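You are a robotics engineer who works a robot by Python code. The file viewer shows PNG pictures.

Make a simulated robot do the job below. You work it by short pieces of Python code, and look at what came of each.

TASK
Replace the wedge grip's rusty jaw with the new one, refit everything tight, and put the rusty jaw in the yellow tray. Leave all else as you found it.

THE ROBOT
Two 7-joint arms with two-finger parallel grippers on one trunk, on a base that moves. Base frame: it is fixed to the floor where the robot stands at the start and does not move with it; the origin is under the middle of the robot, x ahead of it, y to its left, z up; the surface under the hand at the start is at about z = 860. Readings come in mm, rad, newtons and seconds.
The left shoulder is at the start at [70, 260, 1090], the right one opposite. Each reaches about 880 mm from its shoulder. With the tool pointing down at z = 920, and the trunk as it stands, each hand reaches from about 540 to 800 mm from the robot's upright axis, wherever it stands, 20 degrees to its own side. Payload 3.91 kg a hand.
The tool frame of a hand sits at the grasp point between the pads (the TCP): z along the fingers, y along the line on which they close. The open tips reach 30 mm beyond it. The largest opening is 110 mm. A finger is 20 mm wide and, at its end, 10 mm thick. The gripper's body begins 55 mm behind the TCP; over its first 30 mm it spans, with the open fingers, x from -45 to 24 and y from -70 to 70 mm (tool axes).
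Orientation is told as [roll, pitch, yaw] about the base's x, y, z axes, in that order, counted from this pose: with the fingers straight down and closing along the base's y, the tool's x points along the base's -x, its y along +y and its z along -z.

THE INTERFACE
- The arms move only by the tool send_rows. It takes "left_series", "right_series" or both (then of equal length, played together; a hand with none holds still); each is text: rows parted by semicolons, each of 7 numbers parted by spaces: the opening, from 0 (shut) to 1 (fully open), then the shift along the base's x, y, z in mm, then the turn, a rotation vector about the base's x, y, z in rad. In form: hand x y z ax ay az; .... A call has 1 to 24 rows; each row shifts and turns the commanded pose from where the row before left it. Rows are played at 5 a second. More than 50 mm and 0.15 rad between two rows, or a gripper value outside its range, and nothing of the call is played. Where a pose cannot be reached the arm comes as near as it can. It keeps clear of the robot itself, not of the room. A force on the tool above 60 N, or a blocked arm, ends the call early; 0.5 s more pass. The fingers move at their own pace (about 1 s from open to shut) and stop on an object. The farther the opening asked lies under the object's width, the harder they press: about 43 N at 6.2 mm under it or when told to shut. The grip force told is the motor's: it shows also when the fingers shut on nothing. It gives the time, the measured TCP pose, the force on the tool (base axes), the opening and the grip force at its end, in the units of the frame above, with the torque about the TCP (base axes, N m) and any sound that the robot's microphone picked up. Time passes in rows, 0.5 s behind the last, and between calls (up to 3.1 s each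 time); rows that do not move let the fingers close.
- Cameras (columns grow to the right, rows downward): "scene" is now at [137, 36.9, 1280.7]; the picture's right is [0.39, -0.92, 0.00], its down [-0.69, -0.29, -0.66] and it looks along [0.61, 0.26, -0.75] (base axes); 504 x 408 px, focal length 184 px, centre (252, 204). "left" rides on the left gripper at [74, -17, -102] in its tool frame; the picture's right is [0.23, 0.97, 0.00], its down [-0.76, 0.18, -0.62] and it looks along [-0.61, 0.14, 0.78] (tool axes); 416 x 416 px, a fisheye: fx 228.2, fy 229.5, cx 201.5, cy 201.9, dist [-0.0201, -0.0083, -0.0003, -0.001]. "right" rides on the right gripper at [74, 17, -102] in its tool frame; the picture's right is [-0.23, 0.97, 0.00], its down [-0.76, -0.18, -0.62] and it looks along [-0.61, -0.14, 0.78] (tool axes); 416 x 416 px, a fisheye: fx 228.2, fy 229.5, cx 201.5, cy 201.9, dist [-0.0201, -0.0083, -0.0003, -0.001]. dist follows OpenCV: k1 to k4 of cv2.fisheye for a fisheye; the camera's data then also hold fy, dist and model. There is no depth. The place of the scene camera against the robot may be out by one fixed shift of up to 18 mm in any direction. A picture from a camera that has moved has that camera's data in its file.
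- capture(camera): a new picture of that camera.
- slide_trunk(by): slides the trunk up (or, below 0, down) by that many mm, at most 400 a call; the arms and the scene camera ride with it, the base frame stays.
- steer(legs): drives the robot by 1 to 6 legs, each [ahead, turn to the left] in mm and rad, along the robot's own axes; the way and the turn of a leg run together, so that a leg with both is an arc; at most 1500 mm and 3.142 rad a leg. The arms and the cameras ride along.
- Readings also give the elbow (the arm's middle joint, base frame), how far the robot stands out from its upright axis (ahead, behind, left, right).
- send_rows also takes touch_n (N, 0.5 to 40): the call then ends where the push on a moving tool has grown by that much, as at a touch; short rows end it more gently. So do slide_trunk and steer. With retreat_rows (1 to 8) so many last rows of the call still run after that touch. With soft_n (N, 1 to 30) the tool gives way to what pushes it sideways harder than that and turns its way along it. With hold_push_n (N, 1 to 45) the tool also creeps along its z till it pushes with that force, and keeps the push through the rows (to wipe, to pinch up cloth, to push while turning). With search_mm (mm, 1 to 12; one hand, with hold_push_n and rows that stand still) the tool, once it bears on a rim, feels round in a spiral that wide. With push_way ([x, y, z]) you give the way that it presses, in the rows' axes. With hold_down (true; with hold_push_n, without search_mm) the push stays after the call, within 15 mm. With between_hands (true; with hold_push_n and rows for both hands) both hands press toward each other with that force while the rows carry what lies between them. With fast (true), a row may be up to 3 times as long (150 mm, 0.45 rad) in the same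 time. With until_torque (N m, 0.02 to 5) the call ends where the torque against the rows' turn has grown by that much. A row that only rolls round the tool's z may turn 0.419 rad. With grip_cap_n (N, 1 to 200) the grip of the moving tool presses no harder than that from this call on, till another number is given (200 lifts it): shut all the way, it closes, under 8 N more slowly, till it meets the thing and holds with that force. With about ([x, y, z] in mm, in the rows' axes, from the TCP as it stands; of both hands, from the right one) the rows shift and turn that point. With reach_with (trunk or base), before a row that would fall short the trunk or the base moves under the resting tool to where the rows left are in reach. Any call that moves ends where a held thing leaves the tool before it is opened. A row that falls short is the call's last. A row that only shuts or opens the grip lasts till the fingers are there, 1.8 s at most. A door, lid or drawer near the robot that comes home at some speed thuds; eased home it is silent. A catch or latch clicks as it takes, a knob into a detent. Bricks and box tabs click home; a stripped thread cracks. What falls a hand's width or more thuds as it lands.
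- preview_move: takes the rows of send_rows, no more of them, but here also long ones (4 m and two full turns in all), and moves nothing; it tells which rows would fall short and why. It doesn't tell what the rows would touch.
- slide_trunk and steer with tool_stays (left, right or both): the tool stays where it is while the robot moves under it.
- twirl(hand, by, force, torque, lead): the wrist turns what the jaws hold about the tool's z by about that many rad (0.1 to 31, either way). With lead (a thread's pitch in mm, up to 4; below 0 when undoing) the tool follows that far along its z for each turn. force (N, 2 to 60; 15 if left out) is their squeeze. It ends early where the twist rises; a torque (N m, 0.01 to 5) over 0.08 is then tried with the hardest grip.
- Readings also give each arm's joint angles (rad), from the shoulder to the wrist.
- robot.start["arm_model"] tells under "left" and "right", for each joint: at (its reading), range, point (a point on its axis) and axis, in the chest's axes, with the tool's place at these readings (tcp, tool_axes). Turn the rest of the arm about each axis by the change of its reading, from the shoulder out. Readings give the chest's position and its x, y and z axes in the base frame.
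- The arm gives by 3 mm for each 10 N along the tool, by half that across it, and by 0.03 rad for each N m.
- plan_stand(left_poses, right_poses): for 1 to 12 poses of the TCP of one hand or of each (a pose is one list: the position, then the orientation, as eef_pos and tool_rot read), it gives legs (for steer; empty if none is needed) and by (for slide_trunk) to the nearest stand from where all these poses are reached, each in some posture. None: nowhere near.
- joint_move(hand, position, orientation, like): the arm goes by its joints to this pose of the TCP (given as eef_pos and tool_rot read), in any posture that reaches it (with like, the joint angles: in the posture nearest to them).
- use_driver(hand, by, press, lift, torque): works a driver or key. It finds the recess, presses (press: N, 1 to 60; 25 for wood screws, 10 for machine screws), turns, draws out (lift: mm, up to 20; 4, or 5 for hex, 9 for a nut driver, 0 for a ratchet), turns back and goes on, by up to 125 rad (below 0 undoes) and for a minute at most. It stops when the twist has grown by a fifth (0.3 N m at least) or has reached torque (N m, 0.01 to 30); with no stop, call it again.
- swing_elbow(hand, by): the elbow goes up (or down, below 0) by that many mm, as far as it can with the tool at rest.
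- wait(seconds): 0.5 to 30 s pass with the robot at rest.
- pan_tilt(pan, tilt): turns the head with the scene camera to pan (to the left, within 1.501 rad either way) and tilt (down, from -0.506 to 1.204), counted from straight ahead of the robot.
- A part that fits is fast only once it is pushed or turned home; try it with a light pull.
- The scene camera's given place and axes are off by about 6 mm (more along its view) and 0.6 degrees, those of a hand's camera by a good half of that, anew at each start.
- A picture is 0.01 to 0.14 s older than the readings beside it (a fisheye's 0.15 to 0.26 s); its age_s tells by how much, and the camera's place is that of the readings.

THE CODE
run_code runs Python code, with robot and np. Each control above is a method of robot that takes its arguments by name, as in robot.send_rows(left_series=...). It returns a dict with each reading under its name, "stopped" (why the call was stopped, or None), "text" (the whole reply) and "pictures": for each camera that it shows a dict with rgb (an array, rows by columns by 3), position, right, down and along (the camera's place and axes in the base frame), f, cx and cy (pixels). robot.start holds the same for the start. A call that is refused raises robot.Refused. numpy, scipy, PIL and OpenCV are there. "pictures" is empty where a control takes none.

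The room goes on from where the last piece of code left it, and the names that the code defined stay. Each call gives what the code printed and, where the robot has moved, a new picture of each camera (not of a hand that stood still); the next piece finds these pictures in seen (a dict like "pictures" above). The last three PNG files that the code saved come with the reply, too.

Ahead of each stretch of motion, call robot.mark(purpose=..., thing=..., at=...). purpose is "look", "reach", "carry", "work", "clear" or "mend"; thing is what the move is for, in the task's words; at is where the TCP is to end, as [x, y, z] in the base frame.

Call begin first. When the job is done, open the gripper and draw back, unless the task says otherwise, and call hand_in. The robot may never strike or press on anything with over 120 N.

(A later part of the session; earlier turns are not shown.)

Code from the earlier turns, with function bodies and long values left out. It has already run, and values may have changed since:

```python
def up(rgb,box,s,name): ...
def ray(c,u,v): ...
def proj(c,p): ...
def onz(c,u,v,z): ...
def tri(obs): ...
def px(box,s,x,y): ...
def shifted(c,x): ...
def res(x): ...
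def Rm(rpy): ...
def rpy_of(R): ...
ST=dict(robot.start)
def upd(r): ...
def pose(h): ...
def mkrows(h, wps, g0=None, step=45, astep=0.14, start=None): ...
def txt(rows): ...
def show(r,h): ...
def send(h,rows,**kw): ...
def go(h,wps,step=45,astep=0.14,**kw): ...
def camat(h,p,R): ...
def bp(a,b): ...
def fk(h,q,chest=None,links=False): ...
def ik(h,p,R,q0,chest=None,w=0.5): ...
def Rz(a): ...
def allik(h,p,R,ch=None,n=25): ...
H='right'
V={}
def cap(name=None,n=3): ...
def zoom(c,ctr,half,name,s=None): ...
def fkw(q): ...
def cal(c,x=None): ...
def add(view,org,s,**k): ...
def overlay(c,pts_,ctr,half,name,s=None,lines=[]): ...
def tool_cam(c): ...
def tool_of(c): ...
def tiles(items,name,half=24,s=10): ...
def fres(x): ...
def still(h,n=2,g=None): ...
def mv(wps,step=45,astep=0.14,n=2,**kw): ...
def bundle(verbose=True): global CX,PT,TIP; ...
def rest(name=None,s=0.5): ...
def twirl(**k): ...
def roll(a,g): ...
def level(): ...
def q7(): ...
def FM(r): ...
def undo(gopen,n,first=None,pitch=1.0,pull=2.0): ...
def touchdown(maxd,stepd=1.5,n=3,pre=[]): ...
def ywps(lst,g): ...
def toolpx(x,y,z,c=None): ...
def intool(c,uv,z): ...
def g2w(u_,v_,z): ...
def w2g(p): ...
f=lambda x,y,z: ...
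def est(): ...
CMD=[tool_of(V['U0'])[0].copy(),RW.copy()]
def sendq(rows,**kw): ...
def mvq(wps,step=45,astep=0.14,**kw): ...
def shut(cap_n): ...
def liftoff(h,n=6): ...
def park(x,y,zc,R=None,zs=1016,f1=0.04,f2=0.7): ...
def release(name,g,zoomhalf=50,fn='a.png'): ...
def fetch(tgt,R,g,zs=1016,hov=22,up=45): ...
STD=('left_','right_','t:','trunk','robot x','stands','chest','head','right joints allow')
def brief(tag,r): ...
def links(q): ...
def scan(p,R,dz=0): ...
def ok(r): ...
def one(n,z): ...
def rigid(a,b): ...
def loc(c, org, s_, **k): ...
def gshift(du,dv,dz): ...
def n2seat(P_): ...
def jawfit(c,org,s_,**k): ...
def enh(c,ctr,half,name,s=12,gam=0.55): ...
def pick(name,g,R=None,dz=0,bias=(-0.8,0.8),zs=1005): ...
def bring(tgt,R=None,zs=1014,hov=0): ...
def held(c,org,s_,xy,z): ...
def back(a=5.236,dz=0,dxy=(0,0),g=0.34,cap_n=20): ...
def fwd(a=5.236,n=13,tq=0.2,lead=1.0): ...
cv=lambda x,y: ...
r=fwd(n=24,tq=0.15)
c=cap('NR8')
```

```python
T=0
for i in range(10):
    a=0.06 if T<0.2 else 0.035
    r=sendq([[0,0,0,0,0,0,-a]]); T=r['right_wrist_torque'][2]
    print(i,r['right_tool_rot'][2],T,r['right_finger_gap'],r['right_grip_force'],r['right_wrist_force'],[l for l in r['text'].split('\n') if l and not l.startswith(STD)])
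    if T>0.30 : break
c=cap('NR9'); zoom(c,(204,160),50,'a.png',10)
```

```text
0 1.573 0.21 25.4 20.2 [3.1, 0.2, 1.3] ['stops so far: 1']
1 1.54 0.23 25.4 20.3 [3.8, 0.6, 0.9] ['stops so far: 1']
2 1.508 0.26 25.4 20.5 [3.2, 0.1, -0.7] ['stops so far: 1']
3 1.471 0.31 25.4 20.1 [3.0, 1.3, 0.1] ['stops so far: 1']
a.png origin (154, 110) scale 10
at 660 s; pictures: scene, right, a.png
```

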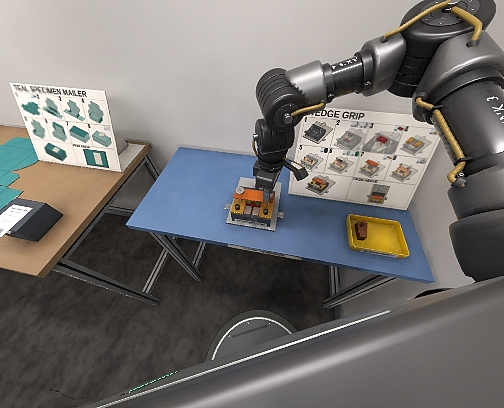

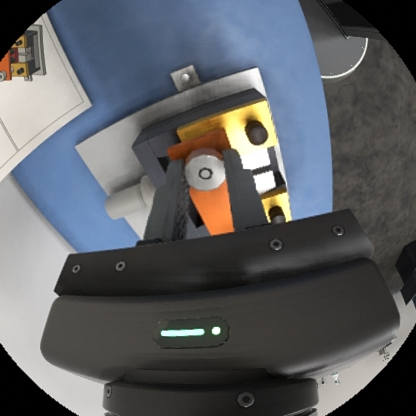

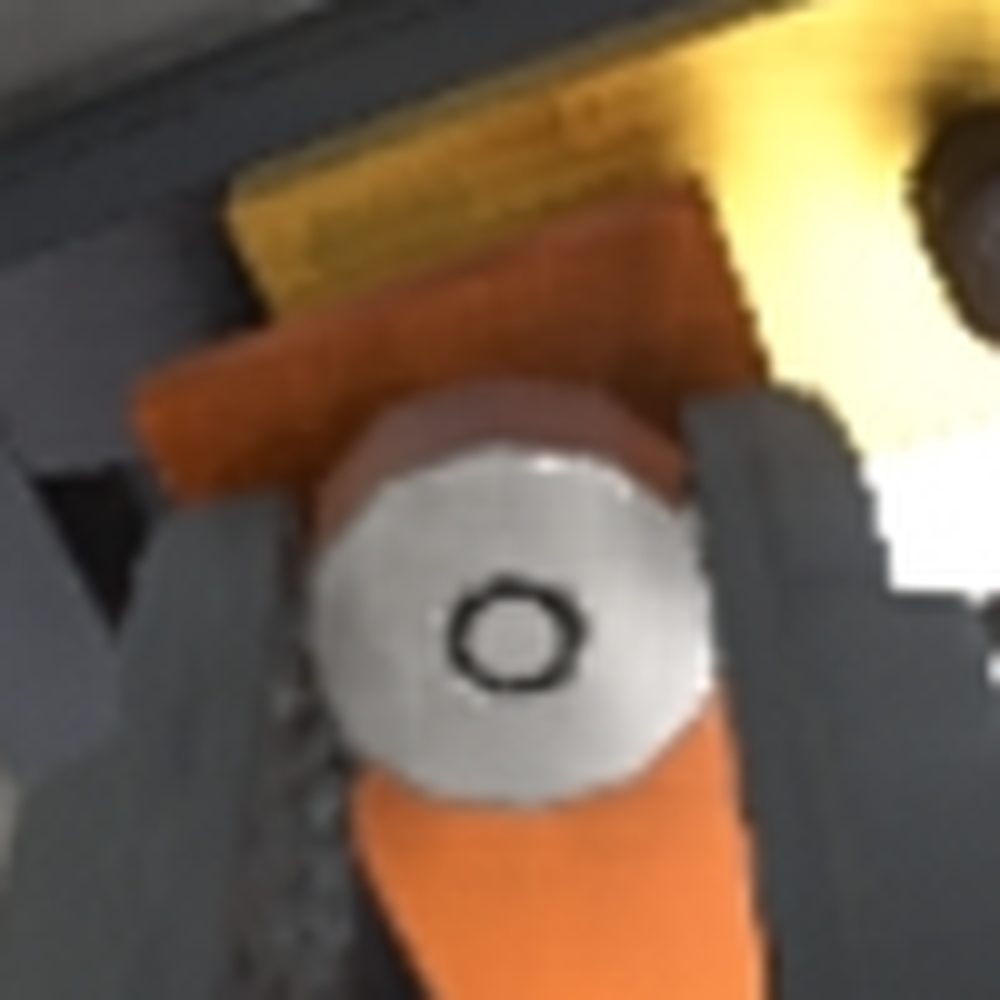

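```python
z0=ST['right_eef_pos'][2]
r=sendq([[0,0,0,1.0,0,0,0]]*5,touch_n=4); brief('pull',r); print(r['stopped'],r['right_eef_pos'][2]-z0)
CMD[0]=np.array(r['right_eef_pos']); CMD[1]=Rm([0,0,r['right_tool_rot'][2]])
held_ok = bool(r['stopped']) and r['right_eef_pos'][2]-z0<1.5
if held_ok:
    robot.mark(purpose="clear",thing="right thumb nut",at=[*CMD[0][:2].tolist(),1004])
    r=sendq(still(H,1,0.35)); brief('open',r)
    tg=g2w(0,45.5,987)
    robot.mark(purpose="reach",thing="left thumb nut",at=tg.tolist())
    p=CMD[0].copy()
    r=mvq([(np.r_[p[:2],1004],Rm([0,0,1.55]),None),(g2w(0,0,1008),Rm([0,0,1.83]),None),(g2w(0,45.5,1004),Rm([0,0,2.088]),None),(tg,Rm([0,0,2.088]),None,7)])
    c=rest('NL10'); zoom(c,(204,160),50,'a.png',10); print(w2g(c['tcp']))
```

```text
pull t 660.9 stopped in row 4 (right hand): the force on the tool changed pos [495.4, 114.2, 986.6] [-0.002, -0.002, 1.467] F [ 2.7  0.7 -0.4] T [0.13, 0.03, 0.02] gap 25.4 q7 2.169 ['stops so far: 1']
stopped in row 4 (right hand): the force on the tool changed by as much as was asked; the commanded pose now lies on the row's line, as far along as the tool got 0.0
open t 661.5  pos [493.3, 111.7, 988.4] [-0.005, -0.004, 1.459] F [ 1.26  0.08 -1.13] T [-0.03, 0.0, 0.02] gap 38.3 q7 2.18 ['stops so far: 1']
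mv t 663.7  pos [487.9, 201.0, 986.5] [-0.002, -0.004, 2.083] F [ 0.4 -0.2  0.3] T [-0.01, -0.01, 0.01] gap 38.3 q7 1.536 ['stops so far: 1']
   err [-0.45 -1.6  -0.5 ]
right t 664.2 stop None pos [487.9, 201.2, 986.6] rot [-0.002, -0.004, 2.083] F [-0.1, 0.4, 0.1] T [0.02, -0.01, -0.03] gap 38.3 gf 0.0 {'left_mean force': [-0.02, -0.14, -0.21], 'right_mean force': [0.43, 0.34, -0.06]}
cam-tool [487.61 201.63 986.73] fk [487.84 200.61 986.24]
a.png origin (154, 110) scale 10
[ -0.56  44.14 986.6 ]
at 664 s; pictures: scene, right, a.png
```

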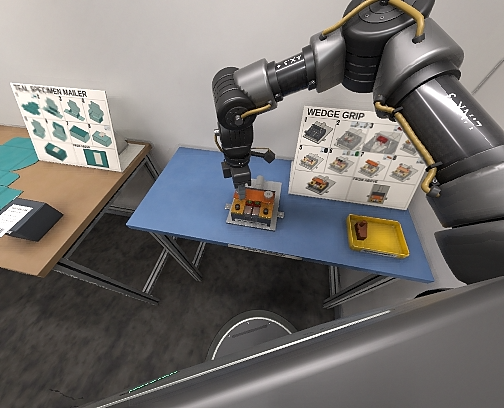

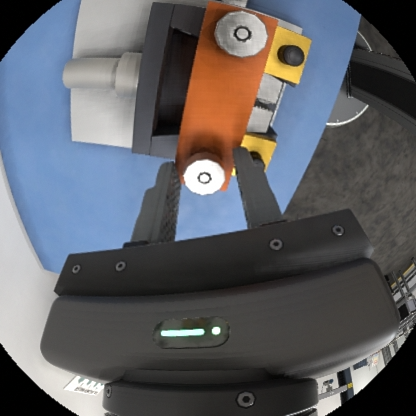

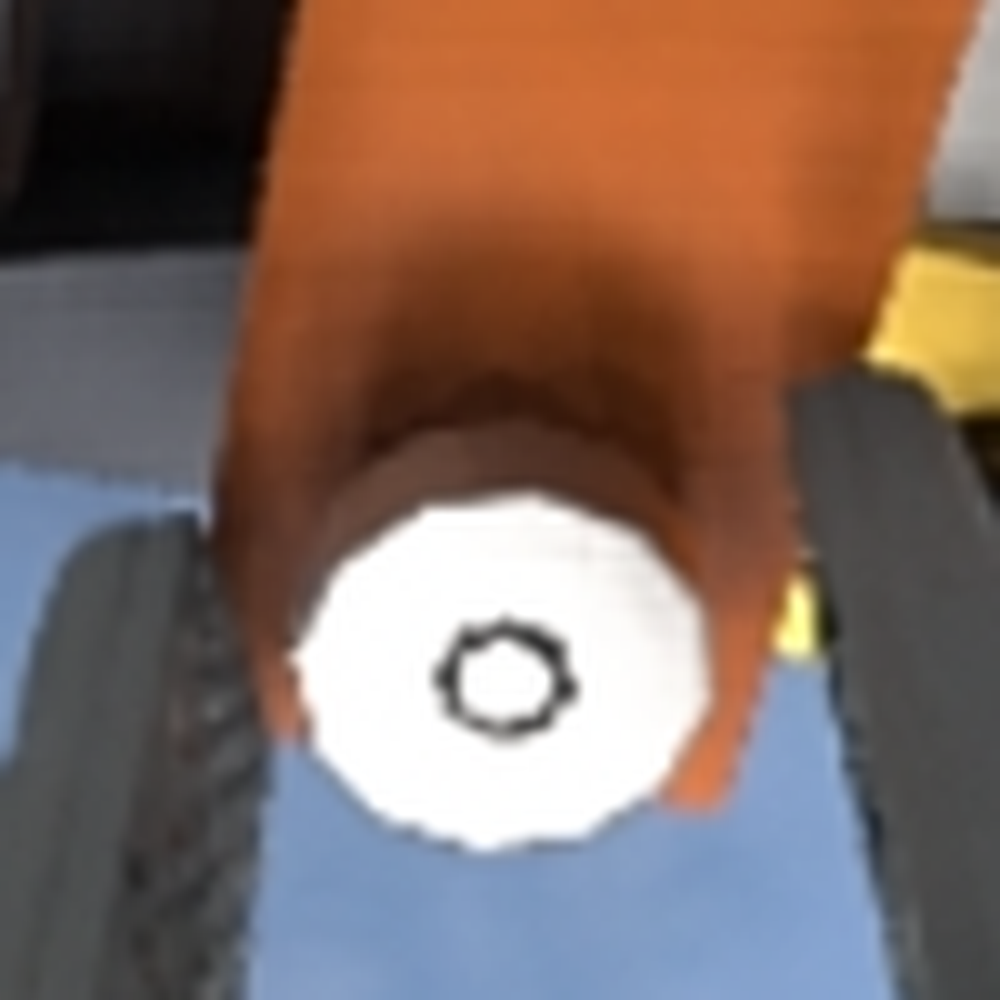

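```python
c=V['NL10']; p,R=tool_of(c); t=held(c,(154,110),10,(506,681),21.2)[0]; print(t)
robot.mark(purpose="work",thing="left thumb nut",at=g2w(0,45.5,986.6).tolist())
d=R@np.array([t[0],t[1],0])*0.7; d[2]=0
r=sendq([[0.3,*d,0,0,0]]+[[0,0,0,0,0,0,0]]+still(H,1,0),grip_cap_n=20); brief('shut',r)
T=0
for i in range(6):
    a=0.035
    r=sendq([[0,0,0,0,0,0,-a]]); T=r['right_wrist_torque'][2]
    print(i,r['right_tool_rot'][2],T,r['right_finger_gap'],r['right_grip_force'],r['right_wrist_force'],[l for l in r['text'].split('\n') if l and not l.startswith(STD)])
    if T>0.27 : break
c=cap('NL11'); zoom(c,(204,160),50,'a.png',10)
```

```text
[-2.83 -1.44 21.2 ]
shut t 665.6  pos [488.6, 202.9, 987.5] [-0.002, -0.002, 2.081] F [2.5  0.29 0.52] T [-0.01, 0.01, 0.0] gap 26.7 q7 1.536 ['stops so far: 1']
0 2.057 0.03 26.6 20.9 [1.8, 0.4, 0.2] ['stops so far: 1']
1 2.018 -0.01 26.5 19.7 [1.9, 0.5, -0.5] ['stops so far: 1']
2 1.983 -0.01 26.1 19.1 [1.4, 2.6, 0.9] ['stops so far: 1']
3 1.947 -0.01 26.1 17.2 [-0.7, -0.2, -2.7] ['stops so far: 1']
4 1.904 -0.08 25.4 20.4 [2.4, -0.5, 0.1] ['stops so far: 1']
5 1.88 0.09 25.4 19.8 [1.8, 0.6, -0.2] ['stops so far: 1']
a.png origin (154, 110) scale 10
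at 670 s; pictures: scene, right, a.png
```

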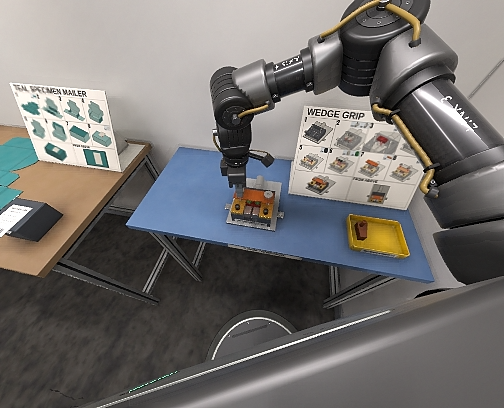

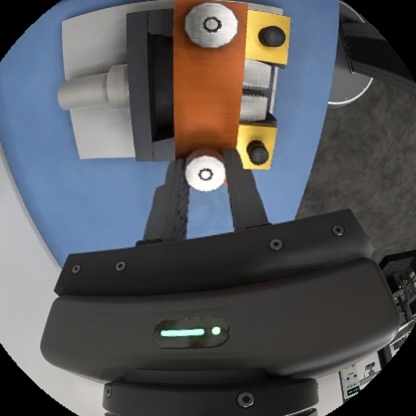

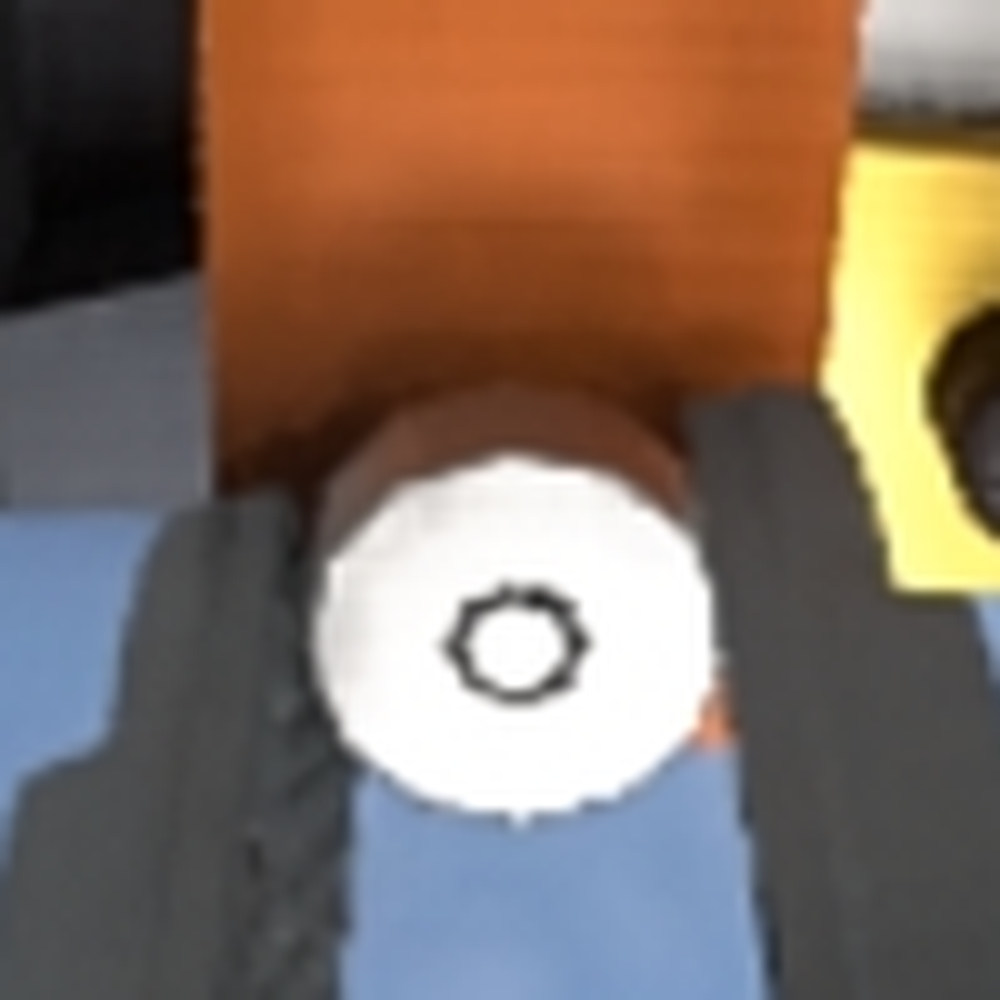

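```python
for i in range(8):
    a=0.035
    r=sendq([[0,0,0,0,0,0,-a]]); T=r['right_wrist_torque'][2]
    print(i,r['right_tool_rot'][2],T,r['right_finger_gap'],r['right_grip_force'],r['right_wrist_force'],[l for l in r['text'].split('\n') if l and not l.startswith(STD)])
    if T>0.29 : break
c=cap('NL12'); zoom(c,(204,160),50,'a.png',10)
```

```text
0 1.848 0.28 25.4 20.3 [2.4, 1.8, 0.7] ['stops so far: 1']
1 1.816 0.38 25.4 20.7 [2.1, 2.2, -0.3] ['stops so far: 1']
a.png origin (154, 110) scale 10
at 671 s; pictures: scene, right, a.png
```

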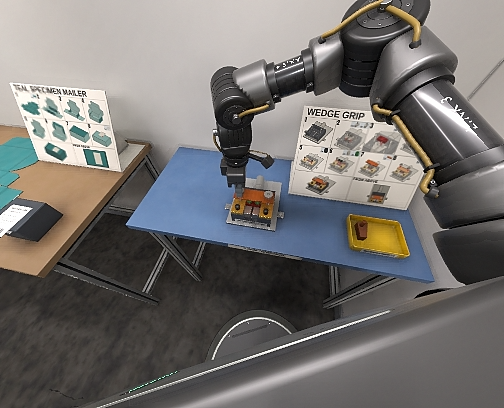

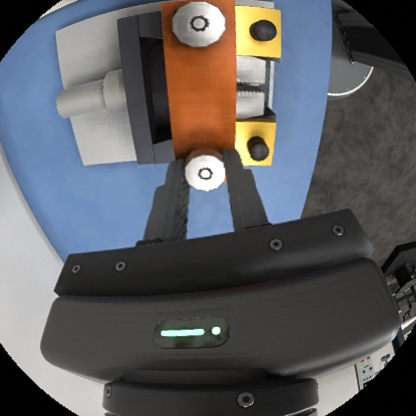

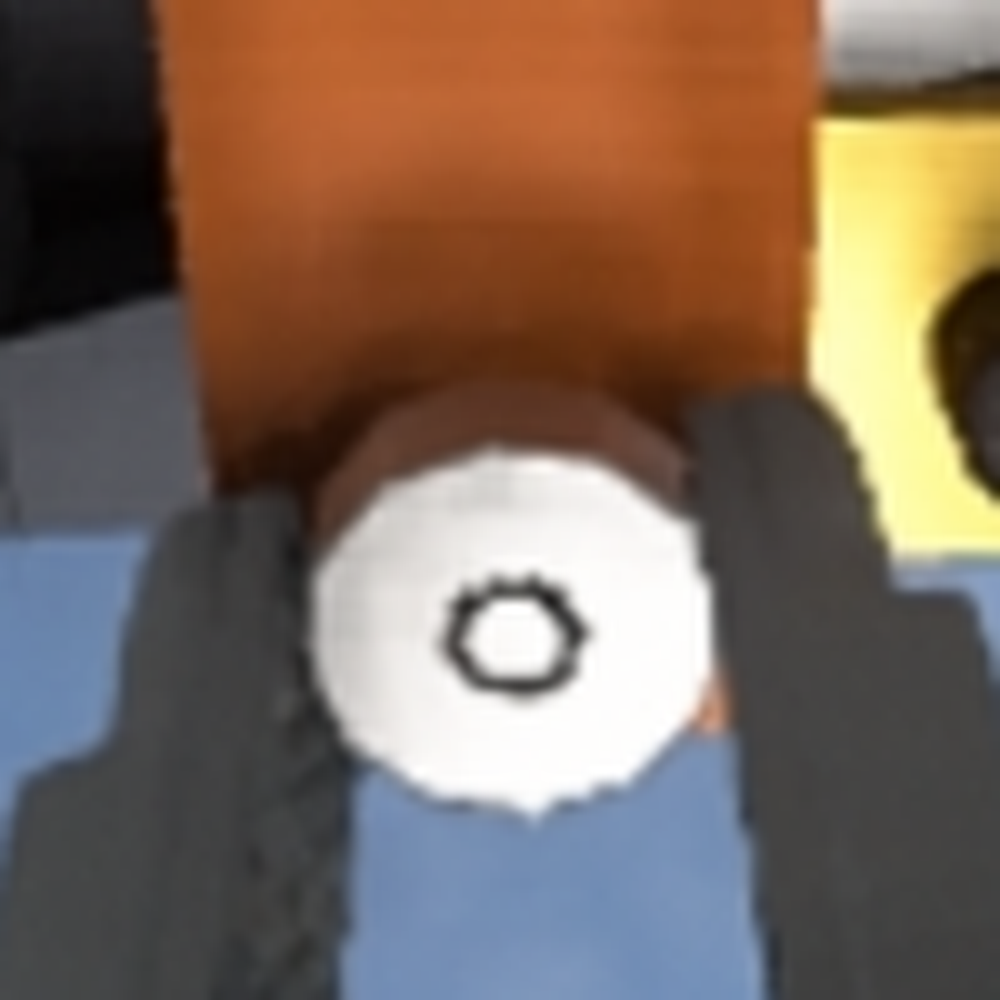

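```python
robot.mark(purpose="clear",thing="wedge grip",at=[430,130,1075])
r=sendq(still(H,1,0.38)); brief('open',r)
p=CMD[0].copy(); R0=CMD[1].copy()
r=mvq([(np.r_[p[:2],1010],R0,0.42),(np.array([430,130,1075.]),R0,0.8)])
c=rest('END'); zoom(c,(208,208),200,'a.png',3)
s=np.mean([robot.capture(camera='scene')['pictures']['scene']['rgb'].astype(float) for _ in range(4)],0).round().astype(np.uint8)
up(s,(190,150,430,280),5,'b.png')
```

```text
open t 671.6  pos [487.1, 202.8, 986.5] [-0.003, -0.002, 1.804] F [ 0.77  0.51 -0.68] T [-0.02, 0.01, -0.01] gap 41.2 q7 1.798 ['stops so far: 1']
mv t 672.9  pos [428.6, 126.1, 1077.3] [-0.006, -0.007, 1.805] F [-0.5  0.   1. ] T [-0.03, 0.0, 0.0] gap 88.4 q7 2.087 ['stops so far: 1']
   err [-1.4 -3.9  2.3]
right t 673.4 stop None pos [428.4, 125.9, 1076.8] rot [-0.002, -0.005, 1.805] F [-0.3, 0.1, 0.4] T [-0.03, -0.04, 0.0] gap 88.4 gf 0.1 {'left_mean force': [0.15, -0.28, -0.46], 'right_mean force': [0.01, -0.09, 0.12]}
cam-tool [ 428.27  126.8  1075.06] fk [ 428.48  126.2  1076.92]
a.png origin (8, 8) scale 3
at 673 s; pictures: scene, right, a.png, b.png
```

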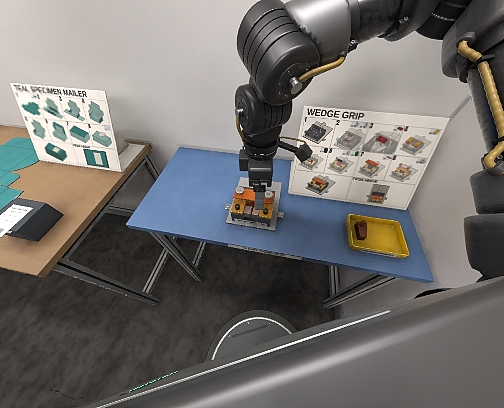

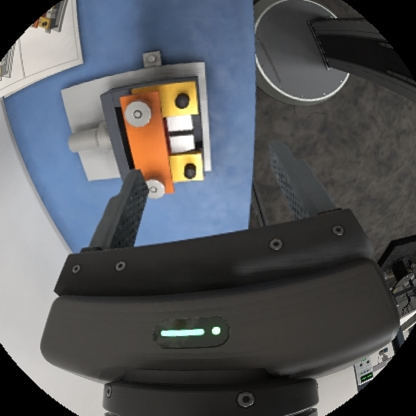

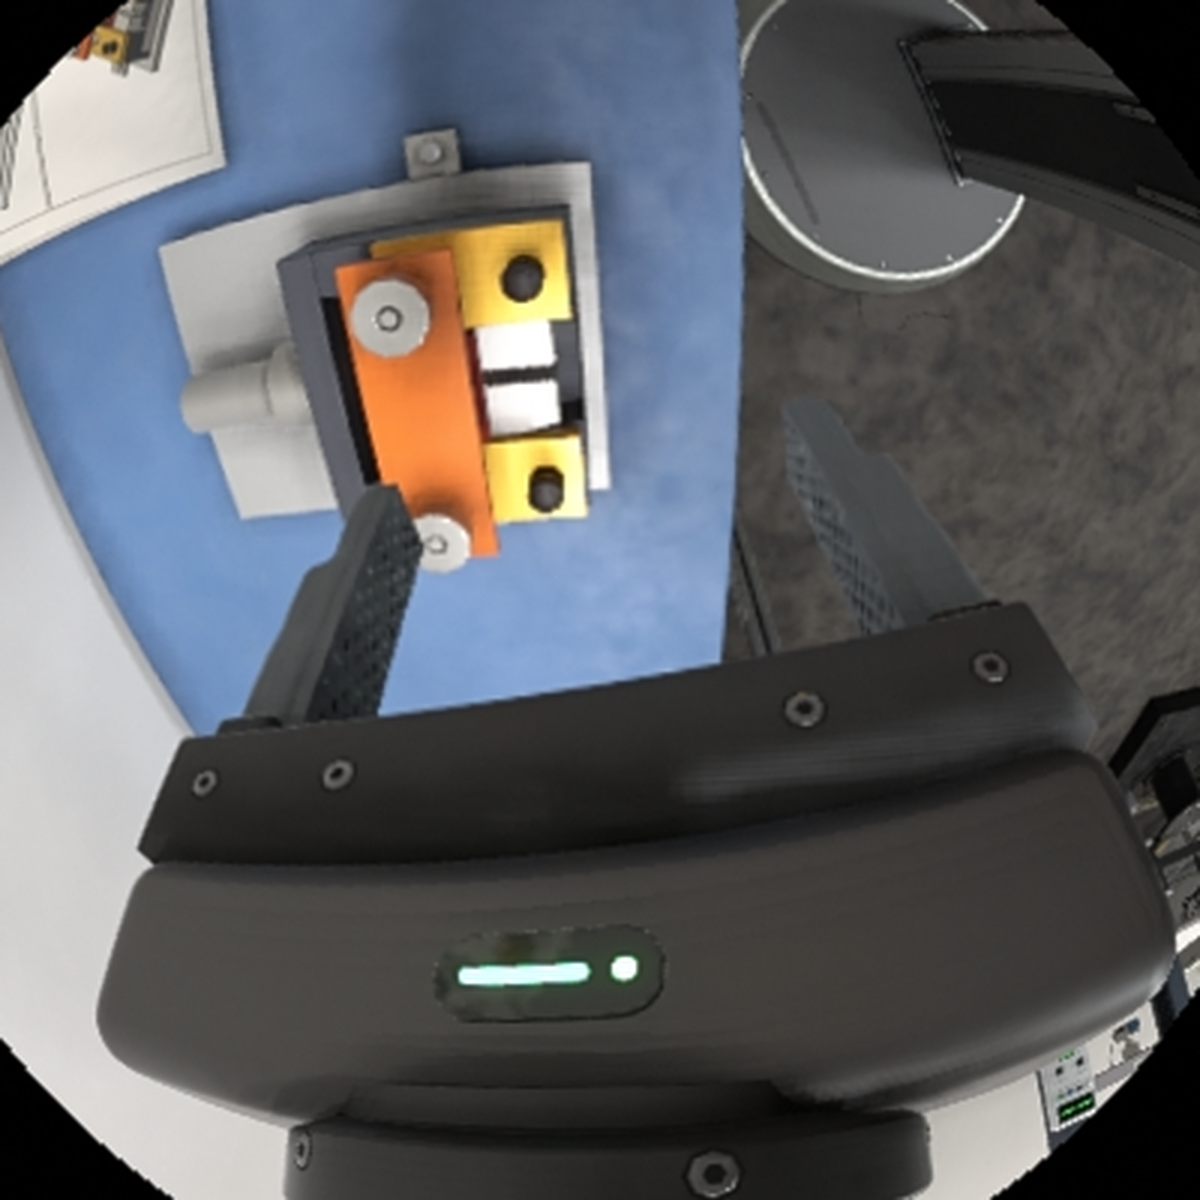

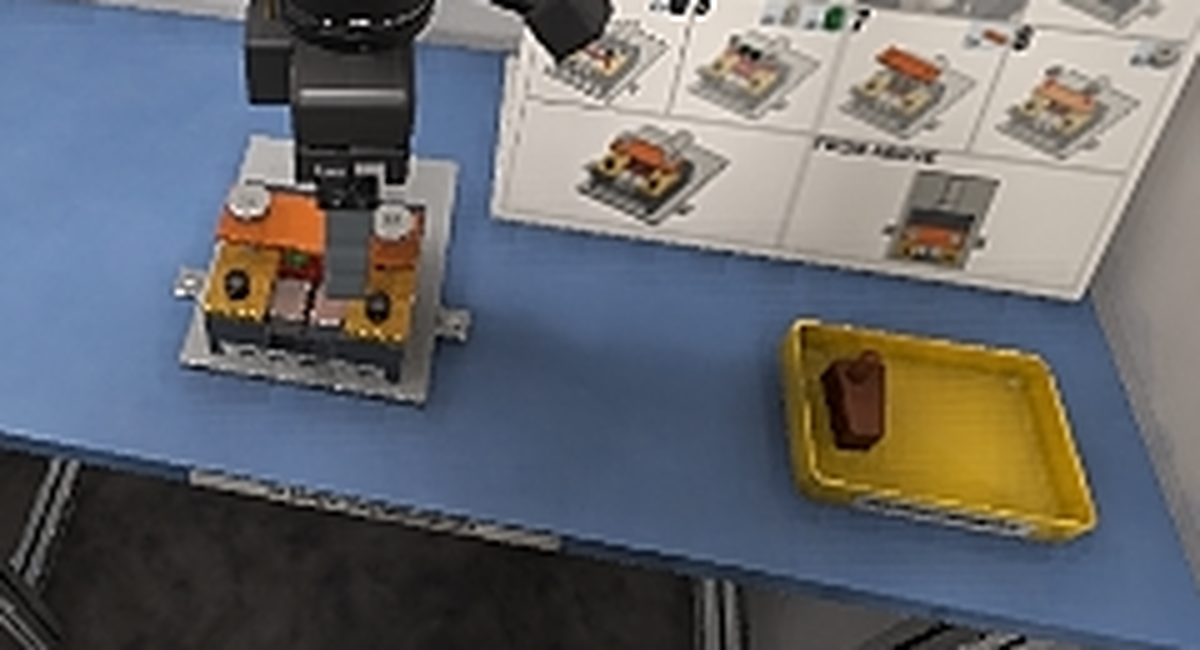

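Request:
hand_in()

```text
Handed in.
```

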